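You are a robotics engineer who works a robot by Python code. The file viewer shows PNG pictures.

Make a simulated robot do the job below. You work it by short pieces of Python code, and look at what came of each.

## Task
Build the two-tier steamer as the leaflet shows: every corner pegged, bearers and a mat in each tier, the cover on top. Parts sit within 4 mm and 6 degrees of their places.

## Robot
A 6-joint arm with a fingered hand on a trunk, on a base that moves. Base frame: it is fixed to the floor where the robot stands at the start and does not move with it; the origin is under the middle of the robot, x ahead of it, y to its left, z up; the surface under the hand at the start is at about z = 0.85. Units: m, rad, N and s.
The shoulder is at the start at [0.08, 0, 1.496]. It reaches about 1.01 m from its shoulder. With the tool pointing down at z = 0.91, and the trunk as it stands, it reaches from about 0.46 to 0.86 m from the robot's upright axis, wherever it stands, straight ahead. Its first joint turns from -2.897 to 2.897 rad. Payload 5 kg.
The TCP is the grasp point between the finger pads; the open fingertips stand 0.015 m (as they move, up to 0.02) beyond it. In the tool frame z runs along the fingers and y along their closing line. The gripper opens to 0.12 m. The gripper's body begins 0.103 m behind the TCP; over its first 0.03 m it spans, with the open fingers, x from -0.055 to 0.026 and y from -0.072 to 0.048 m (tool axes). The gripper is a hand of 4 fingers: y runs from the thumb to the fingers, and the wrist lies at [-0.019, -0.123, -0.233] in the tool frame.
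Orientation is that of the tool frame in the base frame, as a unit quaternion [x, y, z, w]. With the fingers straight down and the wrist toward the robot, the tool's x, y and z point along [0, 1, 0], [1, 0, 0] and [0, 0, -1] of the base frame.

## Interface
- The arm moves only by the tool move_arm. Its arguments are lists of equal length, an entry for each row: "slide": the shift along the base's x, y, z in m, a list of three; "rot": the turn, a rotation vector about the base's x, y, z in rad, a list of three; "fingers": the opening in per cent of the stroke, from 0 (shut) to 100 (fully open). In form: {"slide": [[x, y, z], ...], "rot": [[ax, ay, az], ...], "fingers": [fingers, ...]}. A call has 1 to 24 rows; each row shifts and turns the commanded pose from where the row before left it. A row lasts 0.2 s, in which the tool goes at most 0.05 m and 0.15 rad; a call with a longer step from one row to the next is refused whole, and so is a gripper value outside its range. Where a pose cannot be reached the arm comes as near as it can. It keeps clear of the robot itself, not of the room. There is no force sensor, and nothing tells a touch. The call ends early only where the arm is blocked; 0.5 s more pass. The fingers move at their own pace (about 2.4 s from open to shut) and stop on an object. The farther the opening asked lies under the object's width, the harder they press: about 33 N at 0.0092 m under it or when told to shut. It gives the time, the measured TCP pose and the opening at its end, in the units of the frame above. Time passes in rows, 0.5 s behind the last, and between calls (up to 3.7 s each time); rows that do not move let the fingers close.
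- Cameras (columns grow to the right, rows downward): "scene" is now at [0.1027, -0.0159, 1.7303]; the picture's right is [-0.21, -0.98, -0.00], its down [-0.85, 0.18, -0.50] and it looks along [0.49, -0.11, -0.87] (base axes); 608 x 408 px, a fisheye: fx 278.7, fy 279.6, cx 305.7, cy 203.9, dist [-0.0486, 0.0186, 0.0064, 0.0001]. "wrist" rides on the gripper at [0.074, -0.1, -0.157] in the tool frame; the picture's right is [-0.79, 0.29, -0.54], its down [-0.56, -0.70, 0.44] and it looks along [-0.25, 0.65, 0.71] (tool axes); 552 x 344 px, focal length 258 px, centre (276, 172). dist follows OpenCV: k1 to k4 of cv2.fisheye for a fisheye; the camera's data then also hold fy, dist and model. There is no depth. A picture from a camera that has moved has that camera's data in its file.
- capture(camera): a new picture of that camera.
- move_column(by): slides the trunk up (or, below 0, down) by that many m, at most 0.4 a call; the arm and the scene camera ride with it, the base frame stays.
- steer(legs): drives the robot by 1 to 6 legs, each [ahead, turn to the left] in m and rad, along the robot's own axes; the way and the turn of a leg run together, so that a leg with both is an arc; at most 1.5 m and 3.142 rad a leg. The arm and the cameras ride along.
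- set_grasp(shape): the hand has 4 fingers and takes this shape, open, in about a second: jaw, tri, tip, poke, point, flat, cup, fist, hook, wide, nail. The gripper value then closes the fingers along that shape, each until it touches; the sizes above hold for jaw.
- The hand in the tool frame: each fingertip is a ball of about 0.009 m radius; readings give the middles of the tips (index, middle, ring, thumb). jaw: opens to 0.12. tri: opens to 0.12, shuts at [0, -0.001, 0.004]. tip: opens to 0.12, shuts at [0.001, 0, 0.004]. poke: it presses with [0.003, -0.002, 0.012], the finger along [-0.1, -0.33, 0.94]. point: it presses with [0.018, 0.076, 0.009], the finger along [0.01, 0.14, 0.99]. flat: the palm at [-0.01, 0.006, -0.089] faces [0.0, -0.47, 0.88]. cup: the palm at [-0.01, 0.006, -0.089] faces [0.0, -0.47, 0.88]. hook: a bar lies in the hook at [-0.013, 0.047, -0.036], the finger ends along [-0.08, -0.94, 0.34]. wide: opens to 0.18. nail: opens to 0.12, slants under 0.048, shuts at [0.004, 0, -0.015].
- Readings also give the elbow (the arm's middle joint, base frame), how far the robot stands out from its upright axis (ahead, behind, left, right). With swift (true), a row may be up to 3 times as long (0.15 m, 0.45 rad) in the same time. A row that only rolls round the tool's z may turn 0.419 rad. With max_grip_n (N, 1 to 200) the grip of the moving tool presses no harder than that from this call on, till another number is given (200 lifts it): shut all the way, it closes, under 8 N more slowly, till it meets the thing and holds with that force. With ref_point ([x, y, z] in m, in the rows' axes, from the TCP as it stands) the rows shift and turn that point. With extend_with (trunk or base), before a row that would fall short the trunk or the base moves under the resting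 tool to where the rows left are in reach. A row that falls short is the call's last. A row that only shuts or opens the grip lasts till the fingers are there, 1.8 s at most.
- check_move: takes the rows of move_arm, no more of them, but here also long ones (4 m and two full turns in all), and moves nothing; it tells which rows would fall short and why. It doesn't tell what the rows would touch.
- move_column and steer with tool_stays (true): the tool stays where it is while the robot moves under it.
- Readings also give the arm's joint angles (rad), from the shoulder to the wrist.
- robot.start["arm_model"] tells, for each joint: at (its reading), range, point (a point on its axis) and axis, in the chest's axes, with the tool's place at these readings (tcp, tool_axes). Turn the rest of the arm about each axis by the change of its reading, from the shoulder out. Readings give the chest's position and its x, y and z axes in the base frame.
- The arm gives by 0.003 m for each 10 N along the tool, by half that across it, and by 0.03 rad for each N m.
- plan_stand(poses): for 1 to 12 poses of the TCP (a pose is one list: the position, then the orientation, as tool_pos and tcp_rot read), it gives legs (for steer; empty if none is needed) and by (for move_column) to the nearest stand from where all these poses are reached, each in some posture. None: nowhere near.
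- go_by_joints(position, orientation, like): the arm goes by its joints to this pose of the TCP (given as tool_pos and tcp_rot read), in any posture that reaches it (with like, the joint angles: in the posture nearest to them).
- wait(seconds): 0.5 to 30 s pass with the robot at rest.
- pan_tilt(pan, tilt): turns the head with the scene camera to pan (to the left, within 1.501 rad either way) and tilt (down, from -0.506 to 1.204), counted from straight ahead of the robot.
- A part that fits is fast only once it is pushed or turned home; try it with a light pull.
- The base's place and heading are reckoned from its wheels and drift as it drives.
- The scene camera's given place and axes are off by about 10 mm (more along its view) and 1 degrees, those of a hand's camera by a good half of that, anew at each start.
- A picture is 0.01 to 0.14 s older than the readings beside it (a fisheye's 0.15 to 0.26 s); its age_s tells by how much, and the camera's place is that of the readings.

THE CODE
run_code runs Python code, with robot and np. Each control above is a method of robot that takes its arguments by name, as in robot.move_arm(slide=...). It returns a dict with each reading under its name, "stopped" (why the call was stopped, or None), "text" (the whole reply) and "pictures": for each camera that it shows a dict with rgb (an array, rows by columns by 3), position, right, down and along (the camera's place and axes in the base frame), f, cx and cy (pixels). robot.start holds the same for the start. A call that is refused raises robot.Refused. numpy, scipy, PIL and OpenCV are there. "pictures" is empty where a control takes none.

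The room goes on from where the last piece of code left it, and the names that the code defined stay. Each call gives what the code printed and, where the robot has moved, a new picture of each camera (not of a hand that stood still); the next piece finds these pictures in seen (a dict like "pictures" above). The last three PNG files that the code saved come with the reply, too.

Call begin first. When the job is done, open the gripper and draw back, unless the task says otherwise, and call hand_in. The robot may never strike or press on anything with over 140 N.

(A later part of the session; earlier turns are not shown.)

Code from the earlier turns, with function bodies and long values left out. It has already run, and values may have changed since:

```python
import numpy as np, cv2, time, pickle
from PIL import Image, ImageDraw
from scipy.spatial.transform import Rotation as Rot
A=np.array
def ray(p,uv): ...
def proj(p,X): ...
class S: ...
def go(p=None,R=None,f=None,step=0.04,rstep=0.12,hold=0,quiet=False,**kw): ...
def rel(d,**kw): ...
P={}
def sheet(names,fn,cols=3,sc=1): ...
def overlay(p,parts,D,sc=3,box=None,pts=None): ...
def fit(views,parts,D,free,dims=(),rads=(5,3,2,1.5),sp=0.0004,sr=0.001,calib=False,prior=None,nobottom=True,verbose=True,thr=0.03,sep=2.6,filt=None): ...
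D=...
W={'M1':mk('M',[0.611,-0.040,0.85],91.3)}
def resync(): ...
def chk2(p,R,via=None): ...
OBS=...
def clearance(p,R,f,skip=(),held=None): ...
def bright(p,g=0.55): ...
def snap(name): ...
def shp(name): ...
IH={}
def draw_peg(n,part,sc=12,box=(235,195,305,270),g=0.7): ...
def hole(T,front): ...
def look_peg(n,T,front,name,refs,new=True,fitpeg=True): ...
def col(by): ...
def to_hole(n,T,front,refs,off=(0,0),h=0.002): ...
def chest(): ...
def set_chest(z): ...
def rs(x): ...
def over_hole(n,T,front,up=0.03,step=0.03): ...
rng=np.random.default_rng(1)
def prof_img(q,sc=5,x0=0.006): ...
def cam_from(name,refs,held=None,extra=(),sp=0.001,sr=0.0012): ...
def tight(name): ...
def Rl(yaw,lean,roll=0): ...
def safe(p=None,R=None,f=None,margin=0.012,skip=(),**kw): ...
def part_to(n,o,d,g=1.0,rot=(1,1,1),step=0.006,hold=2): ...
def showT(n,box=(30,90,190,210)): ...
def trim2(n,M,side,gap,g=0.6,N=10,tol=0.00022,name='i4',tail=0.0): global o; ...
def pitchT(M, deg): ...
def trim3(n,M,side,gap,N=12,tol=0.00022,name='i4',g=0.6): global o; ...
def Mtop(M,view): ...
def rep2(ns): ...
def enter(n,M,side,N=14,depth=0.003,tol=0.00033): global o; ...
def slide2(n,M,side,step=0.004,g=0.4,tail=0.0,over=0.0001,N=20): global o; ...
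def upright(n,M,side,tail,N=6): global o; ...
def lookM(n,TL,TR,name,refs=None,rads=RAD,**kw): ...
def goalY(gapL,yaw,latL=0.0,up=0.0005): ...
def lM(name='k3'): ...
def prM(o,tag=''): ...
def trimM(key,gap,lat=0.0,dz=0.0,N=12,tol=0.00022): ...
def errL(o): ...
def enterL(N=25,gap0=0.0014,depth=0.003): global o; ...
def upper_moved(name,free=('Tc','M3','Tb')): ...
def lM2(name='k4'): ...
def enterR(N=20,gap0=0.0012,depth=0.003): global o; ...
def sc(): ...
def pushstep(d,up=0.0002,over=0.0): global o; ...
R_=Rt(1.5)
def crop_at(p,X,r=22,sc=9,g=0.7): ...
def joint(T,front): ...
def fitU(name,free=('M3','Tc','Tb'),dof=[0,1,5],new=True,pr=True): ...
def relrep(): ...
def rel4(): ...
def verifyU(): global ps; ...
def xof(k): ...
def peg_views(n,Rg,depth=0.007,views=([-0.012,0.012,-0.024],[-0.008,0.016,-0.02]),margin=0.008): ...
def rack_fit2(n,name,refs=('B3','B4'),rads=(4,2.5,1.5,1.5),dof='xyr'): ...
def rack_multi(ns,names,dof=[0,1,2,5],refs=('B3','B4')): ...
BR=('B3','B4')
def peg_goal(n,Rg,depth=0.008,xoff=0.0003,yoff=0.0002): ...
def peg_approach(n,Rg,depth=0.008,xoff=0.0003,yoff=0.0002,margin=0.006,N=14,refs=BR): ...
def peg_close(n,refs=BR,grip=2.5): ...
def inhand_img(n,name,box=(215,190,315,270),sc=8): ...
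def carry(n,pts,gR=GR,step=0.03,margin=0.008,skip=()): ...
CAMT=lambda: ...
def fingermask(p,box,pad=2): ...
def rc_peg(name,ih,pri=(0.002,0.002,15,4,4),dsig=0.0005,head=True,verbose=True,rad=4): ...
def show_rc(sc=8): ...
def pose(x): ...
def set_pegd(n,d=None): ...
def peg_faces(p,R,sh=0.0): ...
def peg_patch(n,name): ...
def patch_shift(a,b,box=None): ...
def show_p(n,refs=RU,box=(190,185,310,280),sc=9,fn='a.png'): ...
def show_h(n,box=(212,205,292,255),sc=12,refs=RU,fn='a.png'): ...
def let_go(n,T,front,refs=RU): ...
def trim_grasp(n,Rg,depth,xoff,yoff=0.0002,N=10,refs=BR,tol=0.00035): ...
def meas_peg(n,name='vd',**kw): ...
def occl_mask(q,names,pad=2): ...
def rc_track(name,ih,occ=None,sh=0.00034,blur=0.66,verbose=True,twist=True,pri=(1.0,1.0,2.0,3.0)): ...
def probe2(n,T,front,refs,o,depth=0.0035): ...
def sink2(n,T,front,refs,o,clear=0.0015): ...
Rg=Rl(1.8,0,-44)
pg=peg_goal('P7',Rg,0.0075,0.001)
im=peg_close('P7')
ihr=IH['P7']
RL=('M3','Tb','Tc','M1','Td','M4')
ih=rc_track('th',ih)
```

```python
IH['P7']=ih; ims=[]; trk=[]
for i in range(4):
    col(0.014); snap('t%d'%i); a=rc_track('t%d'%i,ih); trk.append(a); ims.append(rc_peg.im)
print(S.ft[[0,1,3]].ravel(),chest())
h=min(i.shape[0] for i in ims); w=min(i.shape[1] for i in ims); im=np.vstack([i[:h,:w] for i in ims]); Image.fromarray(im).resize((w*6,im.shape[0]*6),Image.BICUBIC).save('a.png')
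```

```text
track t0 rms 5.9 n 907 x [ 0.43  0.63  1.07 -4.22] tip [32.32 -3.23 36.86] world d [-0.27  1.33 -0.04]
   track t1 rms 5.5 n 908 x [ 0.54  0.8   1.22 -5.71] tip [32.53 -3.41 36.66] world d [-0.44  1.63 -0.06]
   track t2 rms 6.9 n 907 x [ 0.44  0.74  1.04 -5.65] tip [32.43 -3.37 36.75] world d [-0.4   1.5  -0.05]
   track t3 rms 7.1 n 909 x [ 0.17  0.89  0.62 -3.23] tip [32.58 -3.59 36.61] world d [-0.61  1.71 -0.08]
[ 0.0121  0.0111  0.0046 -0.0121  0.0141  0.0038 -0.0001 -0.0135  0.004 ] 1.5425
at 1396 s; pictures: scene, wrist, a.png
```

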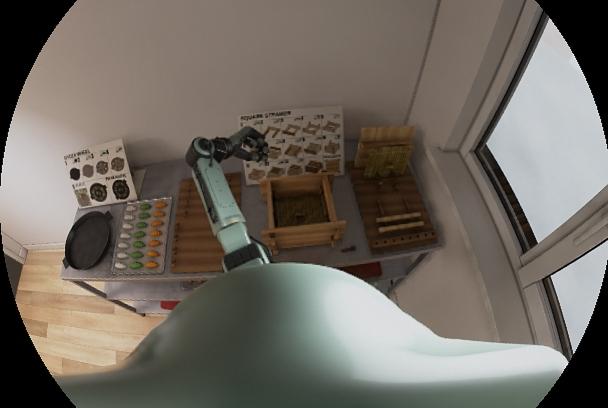

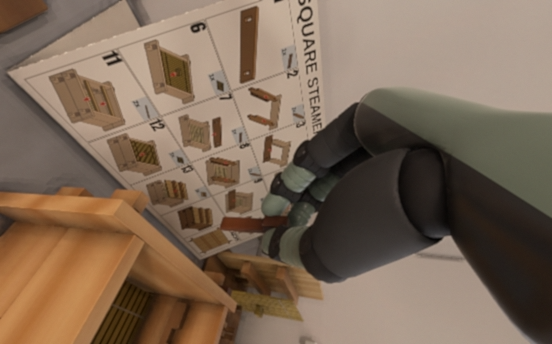

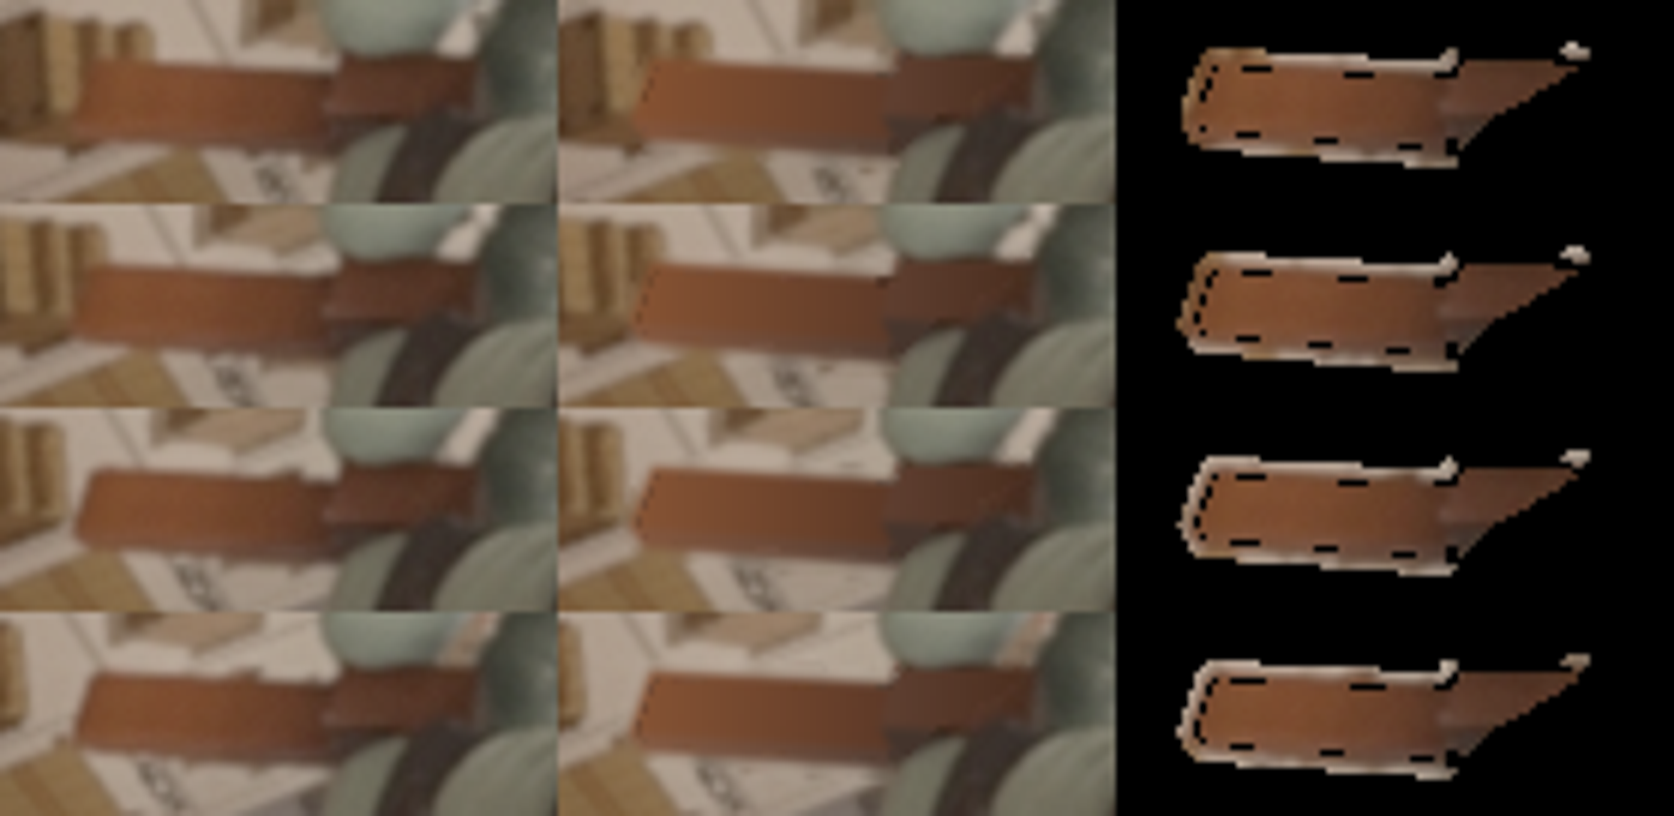

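```python
ih=(np.mean([t[0] for t in trk[1:]],0)+A([0.0001,-0.0001,-0.0001]),Rot.from_matrix([t[1] for t in trk]).mean().as_matrix()); IH['P7']=ih; set_pegd('P7',S.pegd-0.0003); ihr=IH['P7']; print('head',np.round((ihr[0]+ihr[1][:,2]*0.046)*1e3,1)); peg_patch('P7','t3')
col(-0.056); o=look_peg('P7','Tc',False,'th',RL,fitpeg=False)
o=to_hole('P7','Tc',False,RL,off=(0,0),h=0.0025); print(S.ft[[0,1,3]].ravel(),patch_shift(P['t3'],P['al']))
om=occl_mask(S.pv,['M3']); rc_track('al',ihr,om); rc_track('t3',ihr,om)
ok,o=probe2('P7','Tc',False,RL,o); print(ok,S.ft[[0,1,3]].ravel()); show_h('P7',refs=RL,box=(195,195,295,265),sc=9)
```

```text
head [0.9 0.6 3.2]
   th med 0.26 dcam [-0.9 -0.9 -0.5] | tip-hole [ 0.72 -0.22 31.03] along sight [ 28.5  -54.83] ypr [-0.9  0.5  0.9] n 0 tip in hand [32.7 -3.8 36. ] tool-cmd [-2.9 -0.9 -1.1]
   aligned after 5 tip-hole [-0.16 -0.02  1.36] ypr [-0.4  0.6  0.5]
[ 0.0121  0.0111  0.0046 -0.0121  0.0141  0.0038 -0.0001 -0.0135  0.004 ] [0.0092 0.2105]
   track al rms 4.4 n 576 x [-0.1  -0.26 -0.3  -0.01] tip [32.35 -3.64 36.41] world d [ 0.15 -0.53  0.02]
   track t3 rms 7.3 n 573 x [-0.24 -0.13 -0.26  1.92] tip [32.59 -3.65 36.19] world d [ 0.16 -0.21  0.02]
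   down: tip-hole [0.64 0.44 0.28] shift [ 0.14 -0.03] w 0.0069
   down: tip-hole [ 0.54  0.48 -1.02] shift [-0.04  0.02] w 0.0069
   down: tip-hole [ 0.39  0.6  -1.99] shift [-0.05  0.03] w 0.0069
   down: tip-hole [ 0.38  0.62 -3.06] shift [0.02 0.1 ] w 0.0069
   down: tip-hole [ 0.95  0.05 -4.37] shift [0.02 0.15] w 0.0069
True [ 0.0121  0.0111  0.0046 -0.0121  0.0141  0.0038 -0.0001 -0.0135  0.004 ]
at 1405 s; pictures: scene, wrist, a.png
```

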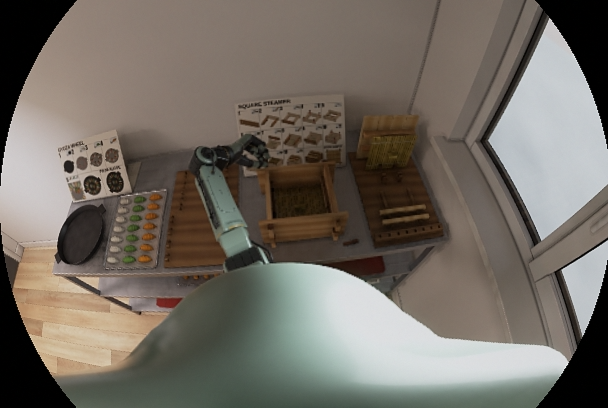

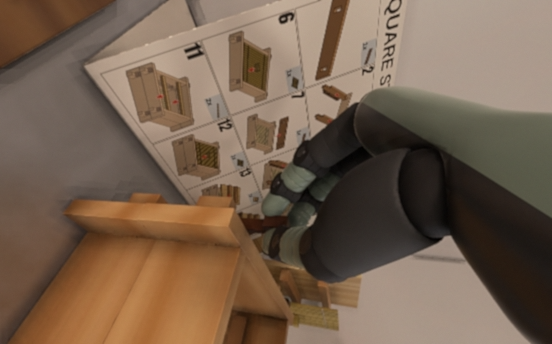

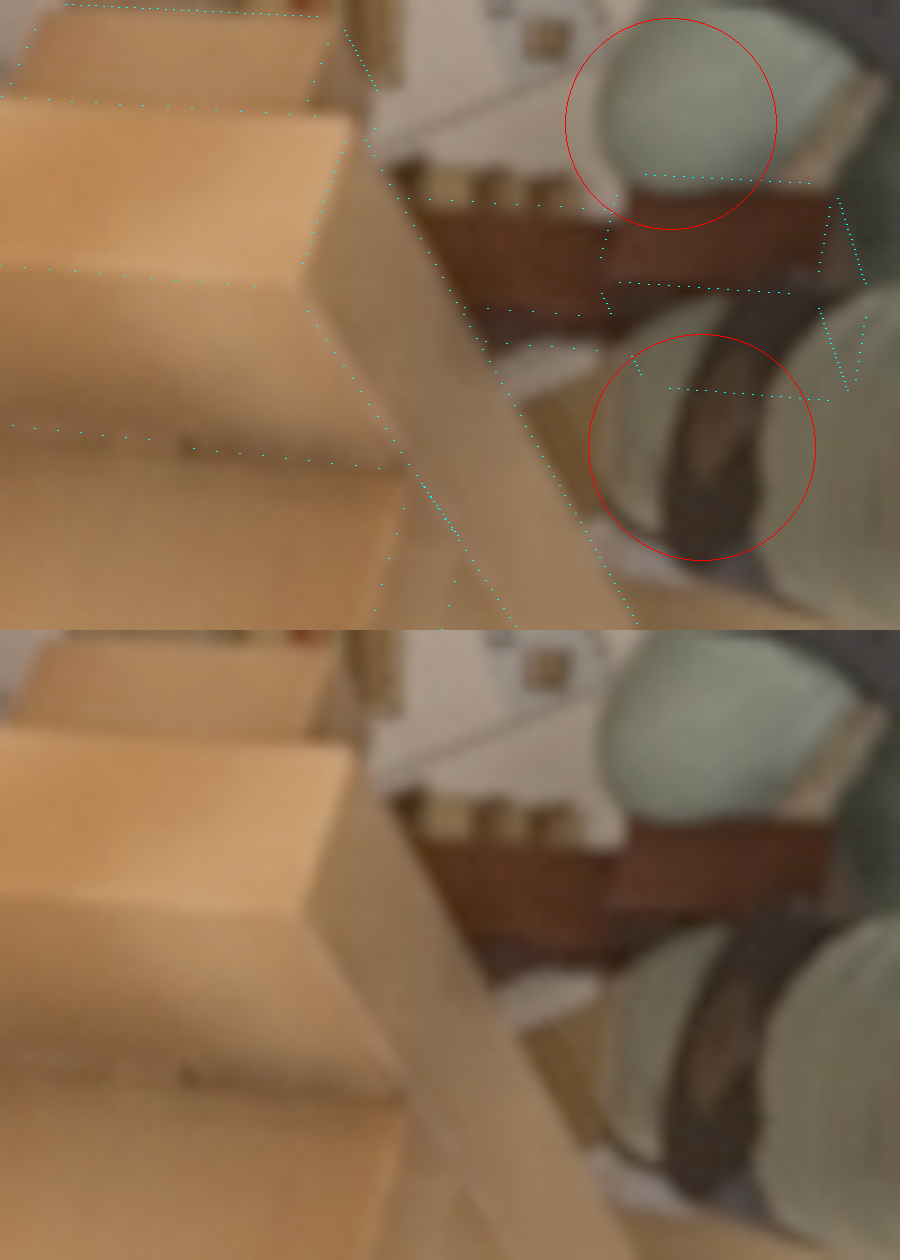

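```python
o=sink2('P7','Tc',False,RL,o); print(patch_shift(P['ref'],P['pr']))
if o['d'][2]<-0.009:
    let_go('P7','Tc',False,RL); col(0.015)
    safe(A([0.665,0.04,1.06]),Rl(1.8,-10,-10),quiet=True,hold=2); snap('lg'); tight('lg'); S.pv,_=cam_from('lg',RL); u=np.round(proj(S.pv,hole('Tc',0))).astype(int); show_h('P7',refs=RL,box=(u[0]-50,u[1]-35,u[0]+50,u[1]+30),sc=9)
```

```text
sink: tip-hole [ 0.95  0.05 -4.37] finger over board 11.5
   sink: tip-hole [ 0.82  0.19 -7.32] finger over board 8.5
   sink: tip-hole [  0.69   0.47 -10.23] finger over board 5.6
   sink: tip-hole [  0.84   0.41 -12.31] finger over board 3.5
   sink: tip-hole [  0.66   0.41 -15.12] finger over board 0.7
[-0.2378  0.0841]
at 1413 s; pictures: scene, wrist, a.png
```

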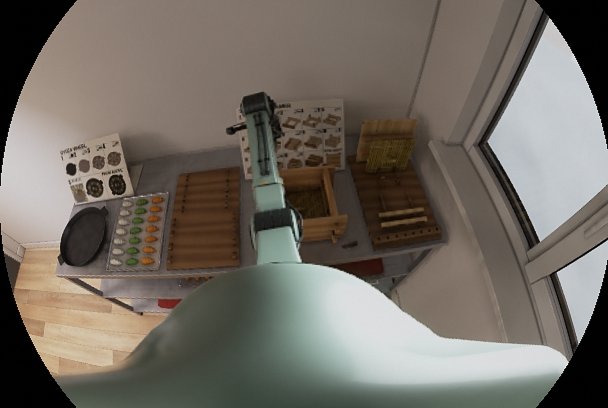

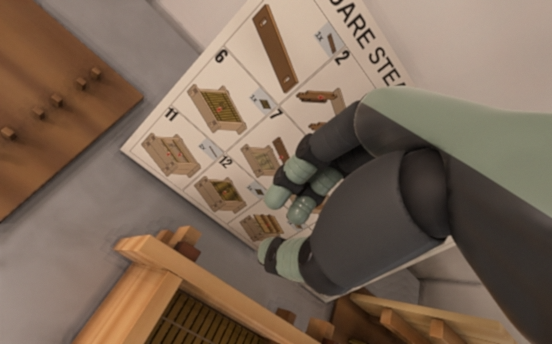

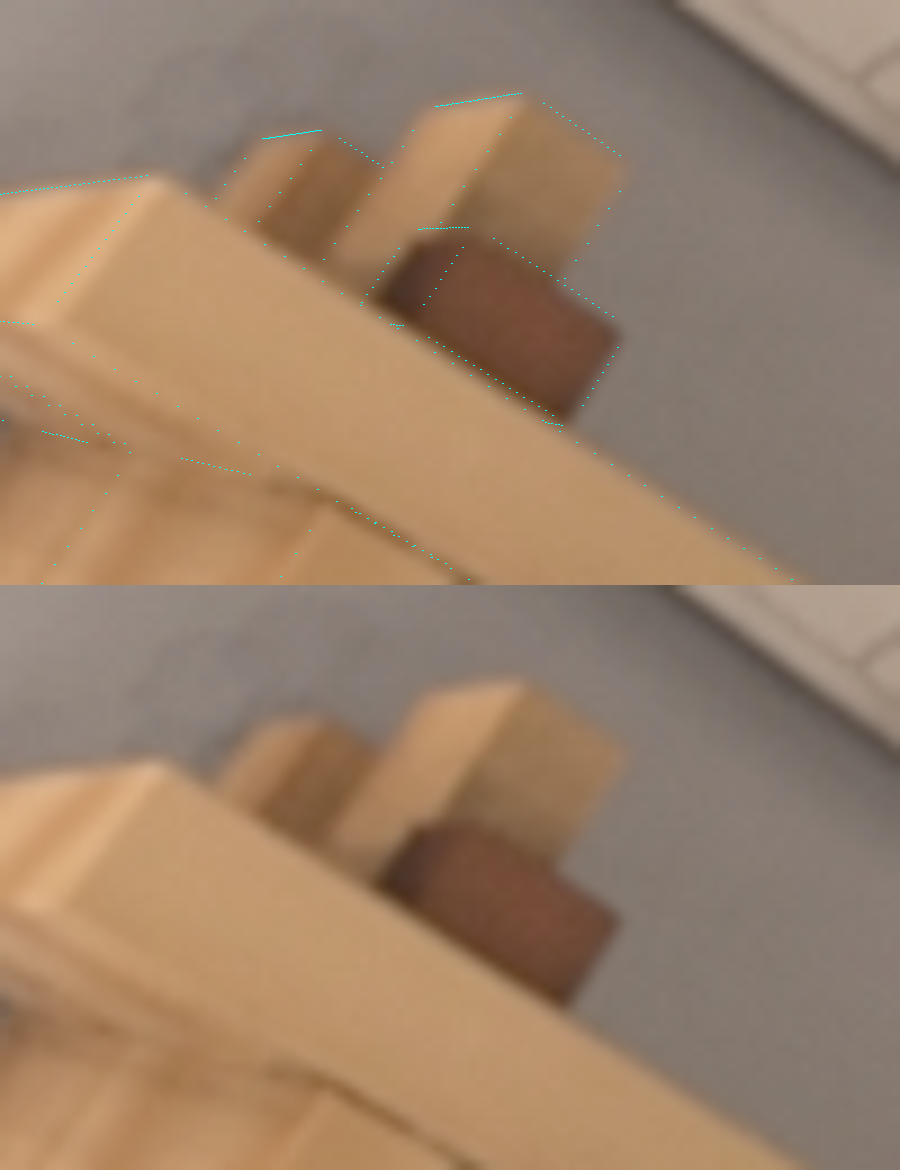

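```python
a=[np.asarray(prof_img(P[k],sc=4,x0=-0.02))[120:,100:700] for k in ('hs2','hs3','hs4','hs5')]
Image.fromarray(np.vstack([np.hstack(a[:2]),np.hstack(a[2:])])).save('a.png')
for k in ('hs2','hs3','hs4','hs5'): print(k,P[k]['ft'].tolist())
```

```text
hs2 [[0.0107, 0.0213, 0.0048], [-0.0112, 0.0209, 0.0034], [-0.0326, -0.0077, -0.0641], [-0.0001, -0.0215, 0.0038]]
hs3 [[0.0019, 0.0158, 0.0056], [-0.0119, -0.0041, -0.0557], [-0.0326, -0.0077, -0.0641], [-0.0005, -0.0187, 0.0037]]
hs4 [[0.0006, 0.0206, 0.005], [-0.0119, -0.0041, -0.0557], [-0.0326, -0.0077, -0.0641], [0.0003, -0.0223, 0.0047]]
hs5 [[0.0047, 0.0172, -0.0155], [-0.011, -0.0037, -0.0547], [-0.0326, -0.0077, -0.0641], [0.003, -0.0184, -0.0168]]
at 1413 s; pictures: a.png
```

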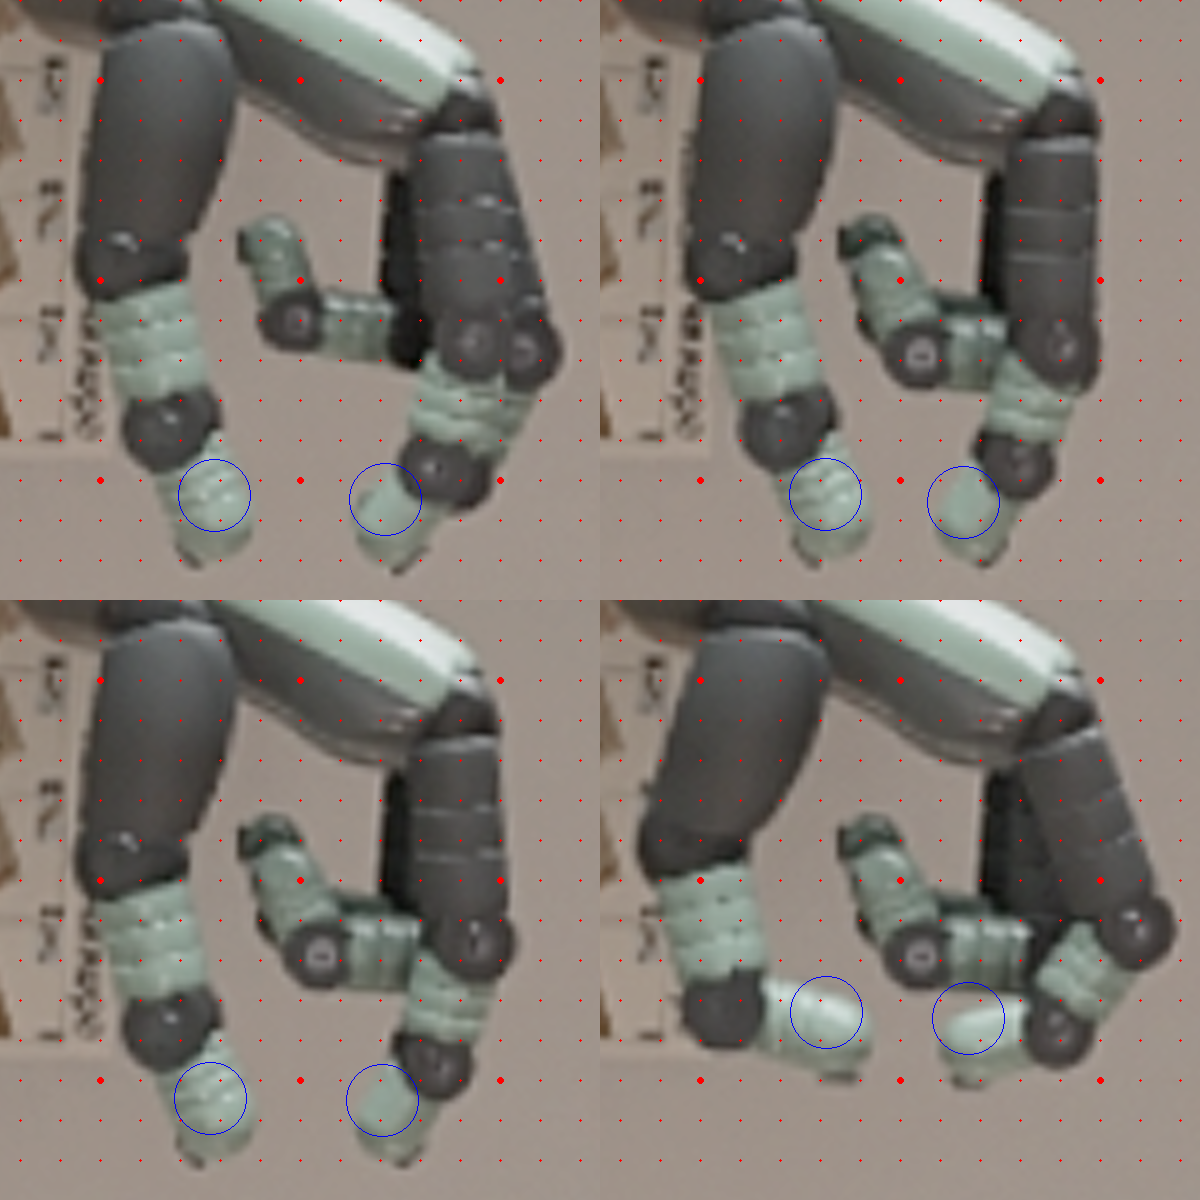

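```python
safe(A([0.55,-0.10,1.07]),R_,quiet=True); safe(A([0.42,-0.25,1.05]),R_,quiet=True)
shp('tip'); go(f=18,hold=5,quiet=True,max_grip_n=3); print(S.ft,S.w)
set_chest(1.47); go(hold=2,quiet=True); col(-0.004); resync()
RP=('M2','Ta','M4','Tb'); vs=[]
for i,(p,R) in enumerate((([0.385,-0.26,0.96],R_),([0.385,-0.25,0.91],R_),([0.41,-0.28,0.93],Rl(1.5,0,20)),([0.36,-0.30,0.93],R_),([0.39,-0.27,0.92],Rl(1.5,0,30)),([0.39,-0.33,0.93],Rl(1.5,0,-15)))):
    print(np.round(clearance(A(p),R,18)[0],3),chk2(A(p),R)); safe(A(p),R,hold=2,quiet=True,margin=0.006); snap('w%d'%i); tight('w%d'%i)
sheet(['w%d'%i for i in range(6)],'a.png',cols=3)
```

```text
[[ 0.0011  0.0194  0.0051]
 [-0.0114 -0.0034 -0.0556]
 [-0.033  -0.0079 -0.0654]
 [ 0.     -0.021   0.0041]] 0.0209
chest [-0.1197, 0.0, 1.4734] elbow [0.0656, -0.0913, 1.0878]
t 1422.6 p [ 0.4195 -0.2546  1.0487] err mm [-0.5 -4.6 -1.3] rot err deg [-0.12 -0.   -0.12] w 0.0209
0.031 every row is in reach
0.013 every row is in reach
0.003 every row is in reach
Traceback (most recent call last):
  File "code275", line 6, in <module>
    print(np.round(clearance(A(p),R,18)[0],3),chk2(A(p),R)); safe(A(p),R,hold=2,quiet=True,margin=0.006); snap('w%d'%i); tight('w%d'%i)
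                                                             ~~~~^^^^^^^^^^^^^^^^^^^^^^^^^^^^^^^^^^^^^^^
  File "code167", line 5, in safe
    try: return _safe0(p,R,f,margin,skip,**kw)
                ~~~~~~^^^^^^^^^^^^^^^^^^^^^^^^
RuntimeError: too near pegs: 0.003 at t=1.00 going to [ 0.41 -0.28  0.93]
at 1426 s; pictures: scene, wrist
```

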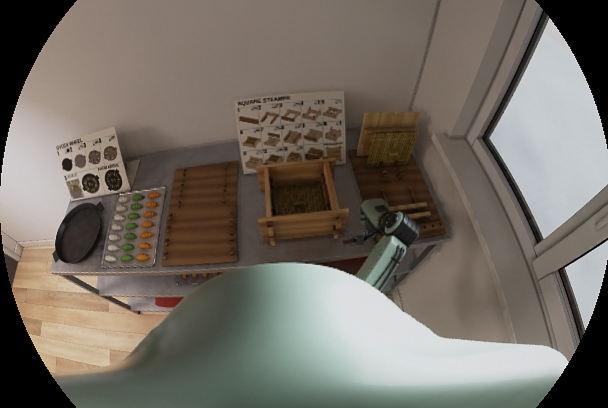

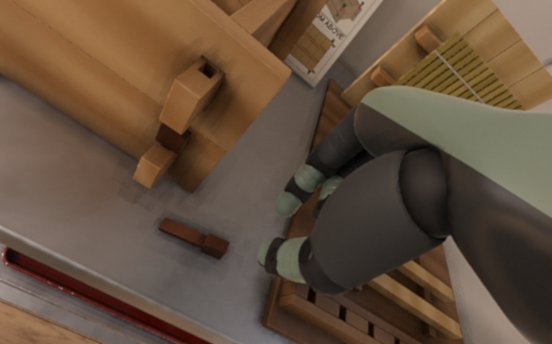

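```python
OBS['pegs']=A([[0.345,-0.57,0.85],[0.398,-0.285,0.888]])
for i,(p,R) in list(enumerate((([0.385,-0.26,0.96],R_),([0.385,-0.25,0.91],R_),([0.41,-0.28,0.935],Rl(1.5,0,20)),([0.36,-0.32,0.94],R_),([0.39,-0.27,0.93],Rl(1.5,0,30)),([0.39,-0.33,0.935],Rl(1.5,0,-15)))))[2:]:
    print(np.round(clearance(A(p),R,18)[0],3),chk2(A(p),R)); safe(A(p),R,hold=2,quiet=True,margin=0.006); snap('w%d'%i); tight('w%d'%i)
sheet(['w%d'%i for i in range(6)],'a.png',cols=3)
qs=[]
for i in range(6):
    q0,_=cam_from('w%d'%i,RP); qs.append(q0); print(np.round(q0['dv'][:3]*1e3,1),round(q0['med'],2))
Wp={'P0':W['P0']}
ps=fit(qs,Wp,D,{'P0':'all'},rads=(5,3,2,1.5),sp=1e-6,sr=1e-6,nobottom=False,prior={'P0':(0.003,0.05)},sep=2.0)
ims=[]
for q in ps:
    u,v=np.round(proj(q,W['P0']['p']+W['P0']['R'][:,2]*0.027)).astype(int); u=np.clip(u,50,500); v=np.clip(v,35,309); ims.append(overlay(bright(q,0.6),Wp,D,5,(u-50,v-35,u+50,v+35)))
Image.fromarray(np.vstack([np.hstack(ims[:3]),np.hstack(ims[3:])])).save('b.png'); print(W['P0']['R'],W['P0']['p']+W['P0']['R'][:,2]*0.045)
```

```text
0.034 every row is in reach
0.038 every row is in reach
0.014 every row is in reach
0.033 every row is in reach
[-0.9 -0.4 -1.1] 0.25
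[-1.5 -1.  -0.3] 0.24
[-1.5 -1.4  0. ] 0.25
[-2.4 -1.6 -0.1] 0.42
[-1.1 -0.8 -0.4] 0.27
[-2.1 -1.7 -0.3] 0.31
fit: n 520 med|e| 0.18 px inl 0.93
   P0 p [ 364.2 -180.4  851.9] ypr [-84.25  79.3    2.42] sd [0.1 0.1 0.2] [0.31 0.37 0.18] n 520
[[ 0.0186  0.9982  0.0563]
 [-0.1848  0.0587 -0.981 ]
 [-0.9826  0.0079  0.1855]] [ 0.3668 -0.2246  0.8603]
at 1432 s; pictures: scene, wrist, a.png, b.png
```

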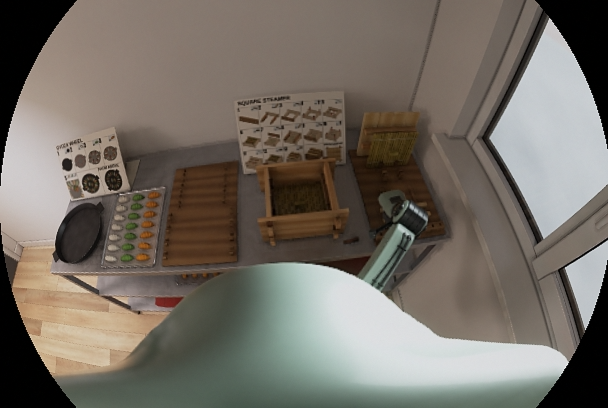

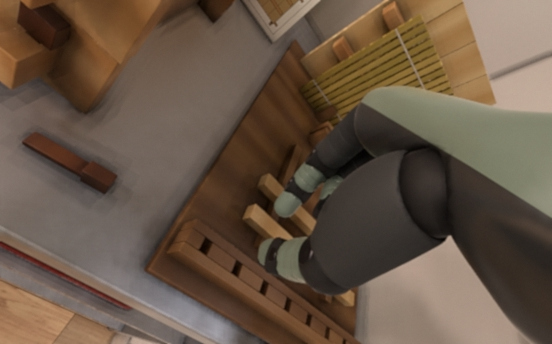

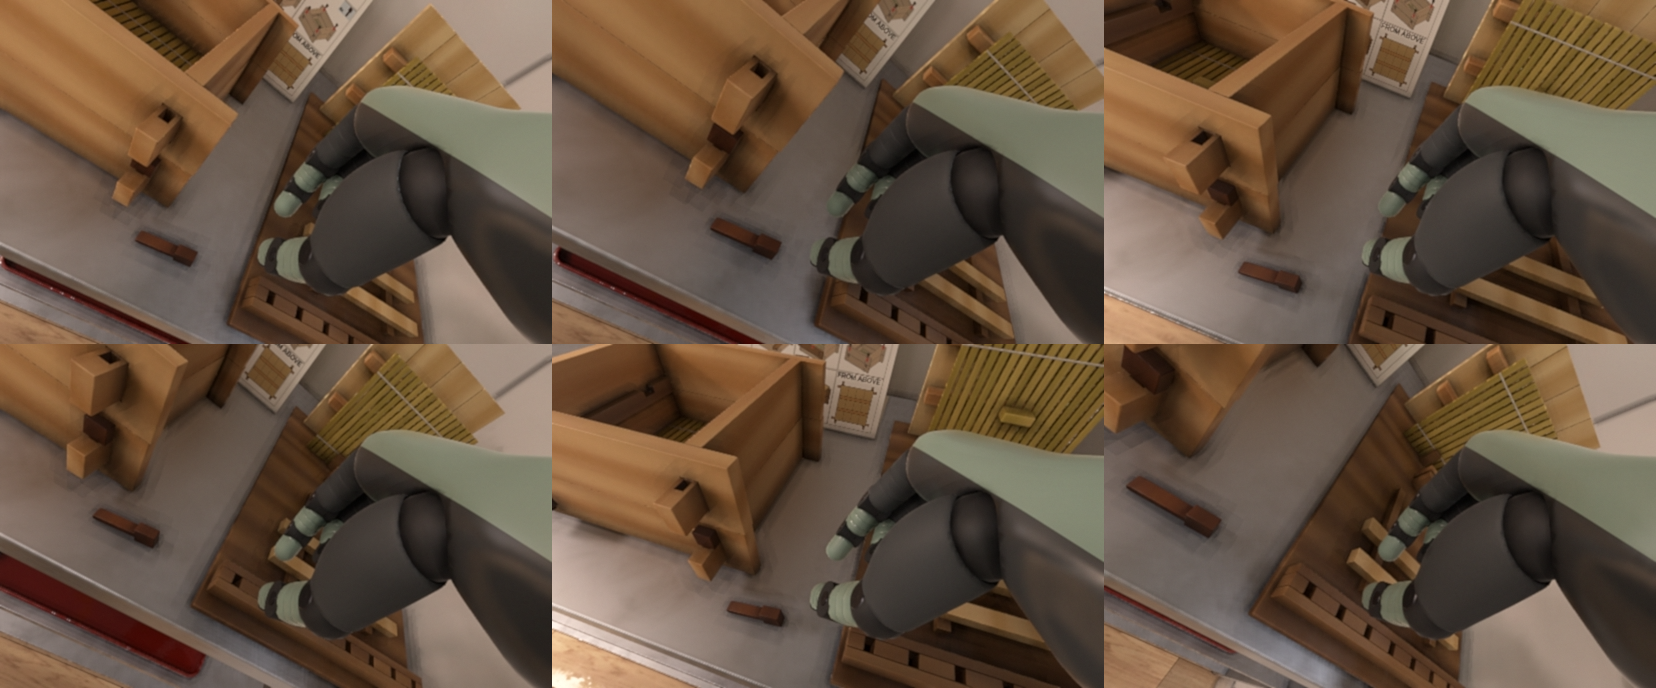

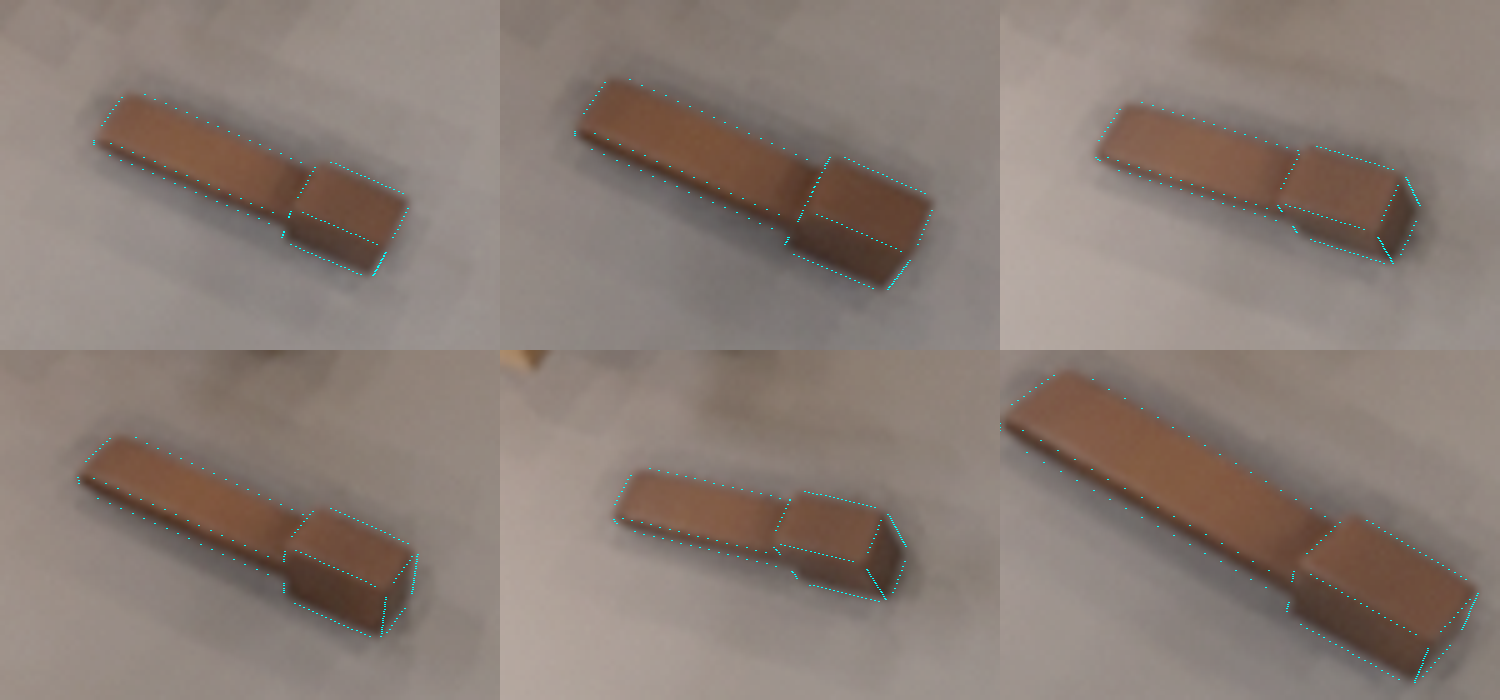

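```python
q=qs[5]; a=np.array(Image.fromarray(bright(q,0.6)['rgb'][120:200,10:130]).resize((1200,800),Image.BICUBIC)); Image.fromarray(a).save('a.png')
q5,q3=qs[5],qs[3]
for nm,uv5,z in (('rail top front-left',(176,240),0.885),('rail top back-left',(192,220),0.885),('plate corner',(146,269),0.862),('plate back',(296,41),0.862)):
    r=ray(q5,*uv5) if ray.__code__.co_argcount==3 else ray(q5,uv5); print(nm,np.round(q5['position']+r*(z-q5['position'][2])/r[2],4))
Image.fromarray(bright(q5,0.7)['rgb'][190:320,130:270]).resize((1120,1040),Image.BICUBIC).save('b.png')
```

```text
rail top front-left [ 0.3549 -0.2872  0.885 ]
rail top back-left [ 0.3737 -0.289   0.885 ]
plate corner [ 0.3352 -0.2887  0.862 ]
plate back [ 0.7756 -0.2786  0.862 ]
at 1432 s; pictures: a.png, b.png
```

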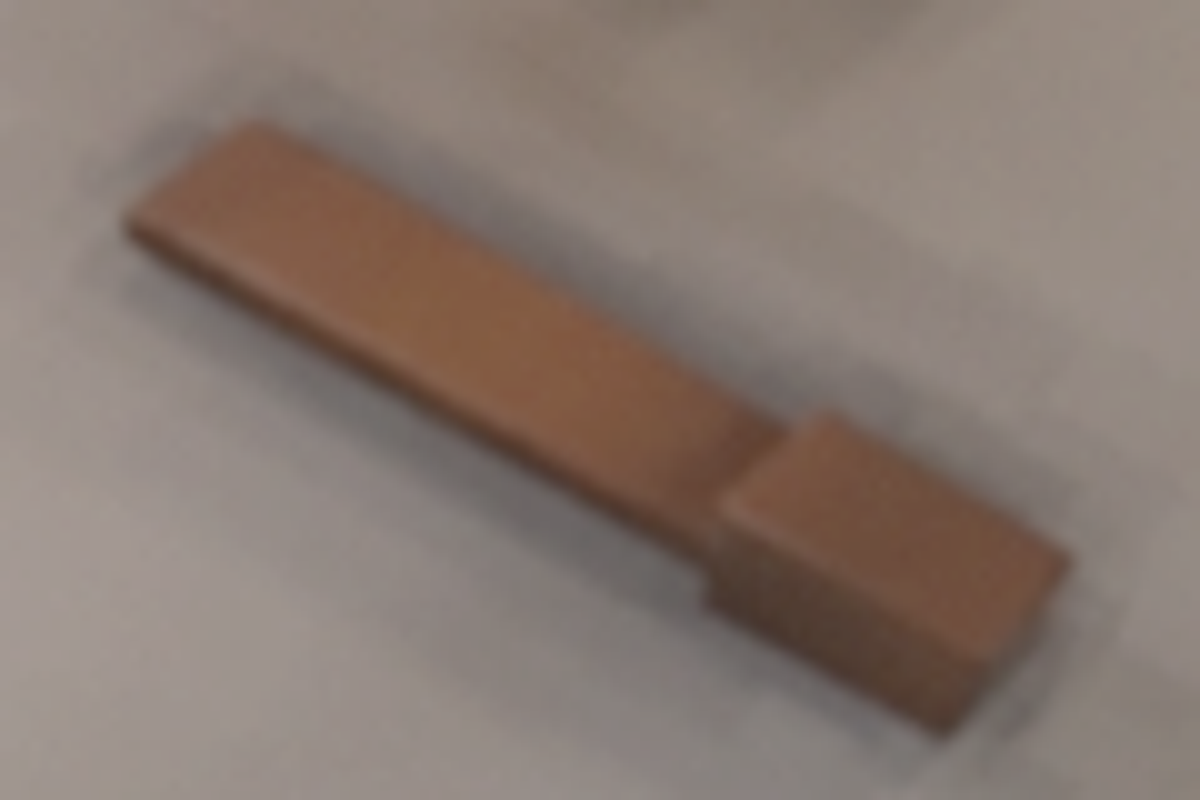

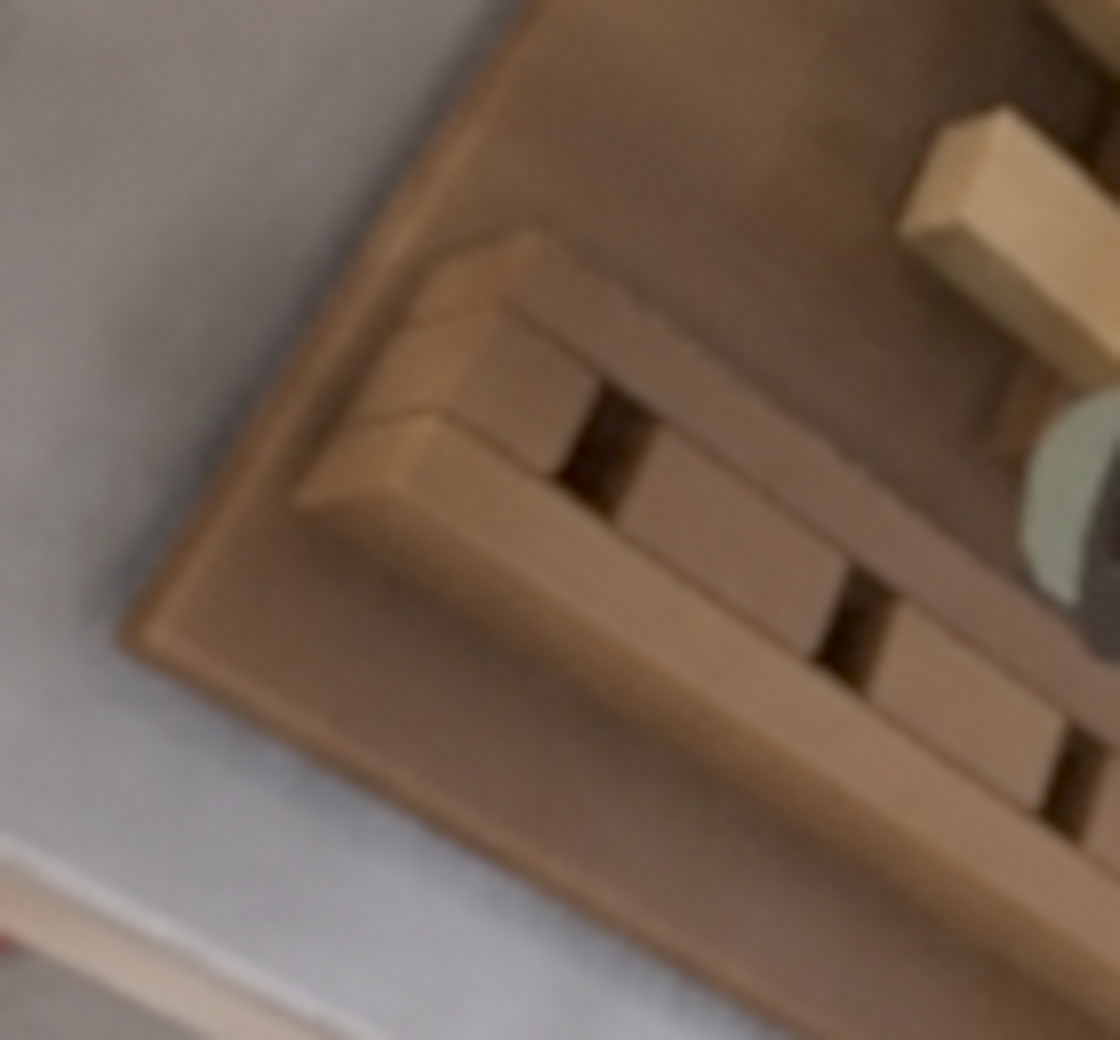

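```python
W['P0']['p'][2]+=0.0006
Rg=Rl(3.4,0,20); hc=W['P0']['p']+W['P0']['R'][:,2]*0.0455; hc[2]=0.8615
pg0=hc-Rg@A([0.0005,0.0005,0.0045]); print(pg0,chk2(pg0,Rg))
safe(pg0+[0,0,0.06],Rg,hold=1,quiet=True,margin=0.006,max_grip_n=3)
go(pg0+[0,0,0.022],step=0.012,hold=2,quiet=True)
def servo(pg,refs,tol=(0.0006,0.0005,0.0008),N=12):
    hist=[]
    for i in range(N):
        snap('va'); tight('va'); q,_=cam_from('va',refs); e=S.tp-pg
        if (np.abs(e)<A(tol)).all(): break
        if (np.abs(e[:2])<A(tol[:2])).all(): col(-e[2]); hist=[]; continue
        hist.append(S.cp-e)
        if np.abs(e).max()>0.0025: hist=hist[-1:]
        go(np.mean(hist[-6:],0)+(rng.normal(0,0.0002,3) if len(hist)>3 else 0),step=0.003,hold=1,quiet=True)
    print('   err',np.round(e*1e3,2),i,'rot',np.round(np.degrees(Rot.from_matrix(S.tR@S.cR.T).as_rotvec()),2)); return q
q=servo(pg0+[0,0,0.02],RP); a=draw_peg(q,{'P0':W['P0']},box=(200,195,320,280),sc=7)
col(-0.012); q=servo(pg0+[0,0,0.004],RP,tol=(0.0006,0.0005,0.002)); b=draw_peg(q,{'P0':W['P0']},box=(200,195,320,280),sc=7); Image.fromarray(np.hstack([a,b])).save('a.png'); print(S.ft.ravel())
```

```text
[ 0.3664 -0.2271  0.8656] every row is in reach
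   err [ 0.27  0.05 -0.29] 5 rot [-0.01 -0.08  0.11]
   err [0.49 0.24 0.61] 1 rot [ 0.02 -0.1   0.16]
[ 0.0011  0.0194  0.0051 -0.0114 -0.0034 -0.0556 -0.033  -0.0079 -0.0654  0.     -0.021   0.0041]
at 1439 s; pictures: scene, wrist, a.png
```

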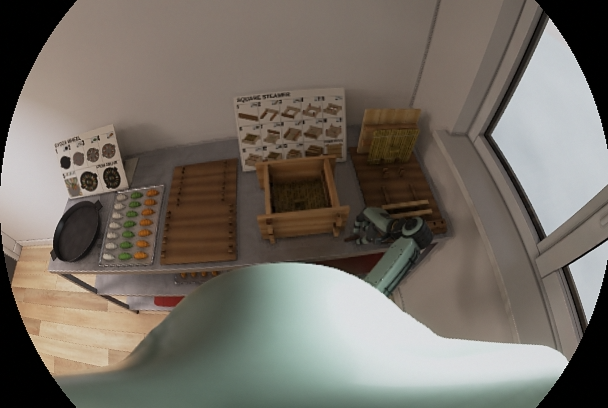

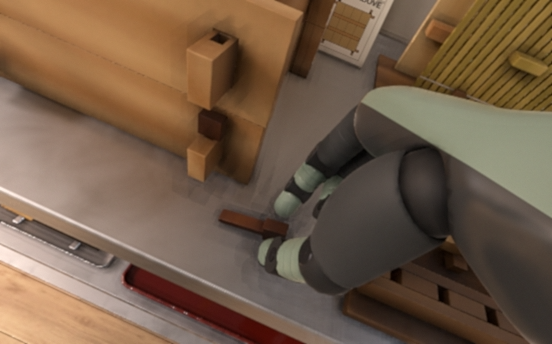

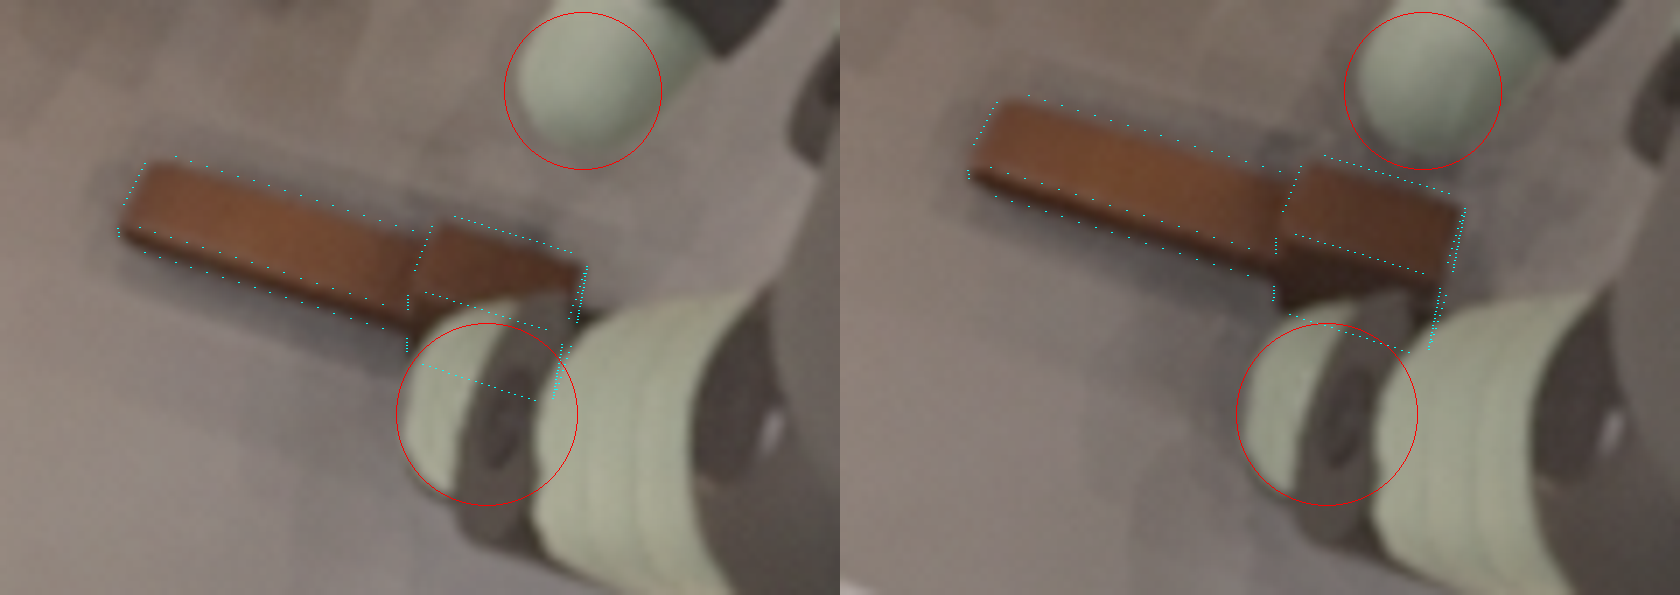

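```python
col(-0.0046); snap('va'); tight('va'); cam_from('va',RP); print(np.round((S.tp-pg0)*1e3,2),S.ft.ravel())
go(f=0,max_grip_n=3,hold=4,quiet=True); snap('vb'); tight('vb'); q,_=cam_from('vb',RP); print(np.round((S.tp-pg0)*1e3,2),S.w,S.ft.ravel())
IH['P0']=(S.tR.T@(W['P0']['p']-S.tp),S.tR.T@W['P0']['R']); a=draw_peg(q,{'P0':W['P0']},box=(200,185,320,270),sc=7)
col(0.012); snap('vc'); print(S.w,S.ft.ravel()); b=inhand_img('P0','vc',box=(200,185,320,270),sc=7); Image.fromarray(np.hstack([a,b])).save('a.png')
print(np.round(IH['P0'][0]*1e3,1),np.round((IH['P0'][0]+IH['P0'][1][:,2]*0.045)*1e3,1))
```

```text
[ 0.13 -0.45  0.32] [ 0.0011  0.0194  0.0051 -0.0114 -0.0034 -0.0556 -0.033  -0.0079 -0.0654  0.     -0.021   0.0041]
[ 0.34 -0.28 -0.01] 0.0038 [ 0.0023  0.0105  0.0058 -0.0111 -0.0038 -0.0616 -0.0324 -0.006  -0.0707  0.0001 -0.0131  0.0038]
0.0038 [ 0.0023  0.0105  0.0058 -0.0111 -0.0038 -0.0616 -0.0324 -0.006  -0.0707  0.0001 -0.0131  0.0038]
[39.7  0.4 28.3] [1.  0.2 5.4]
at 1443 s; pictures: scene, wrist, a.png
```

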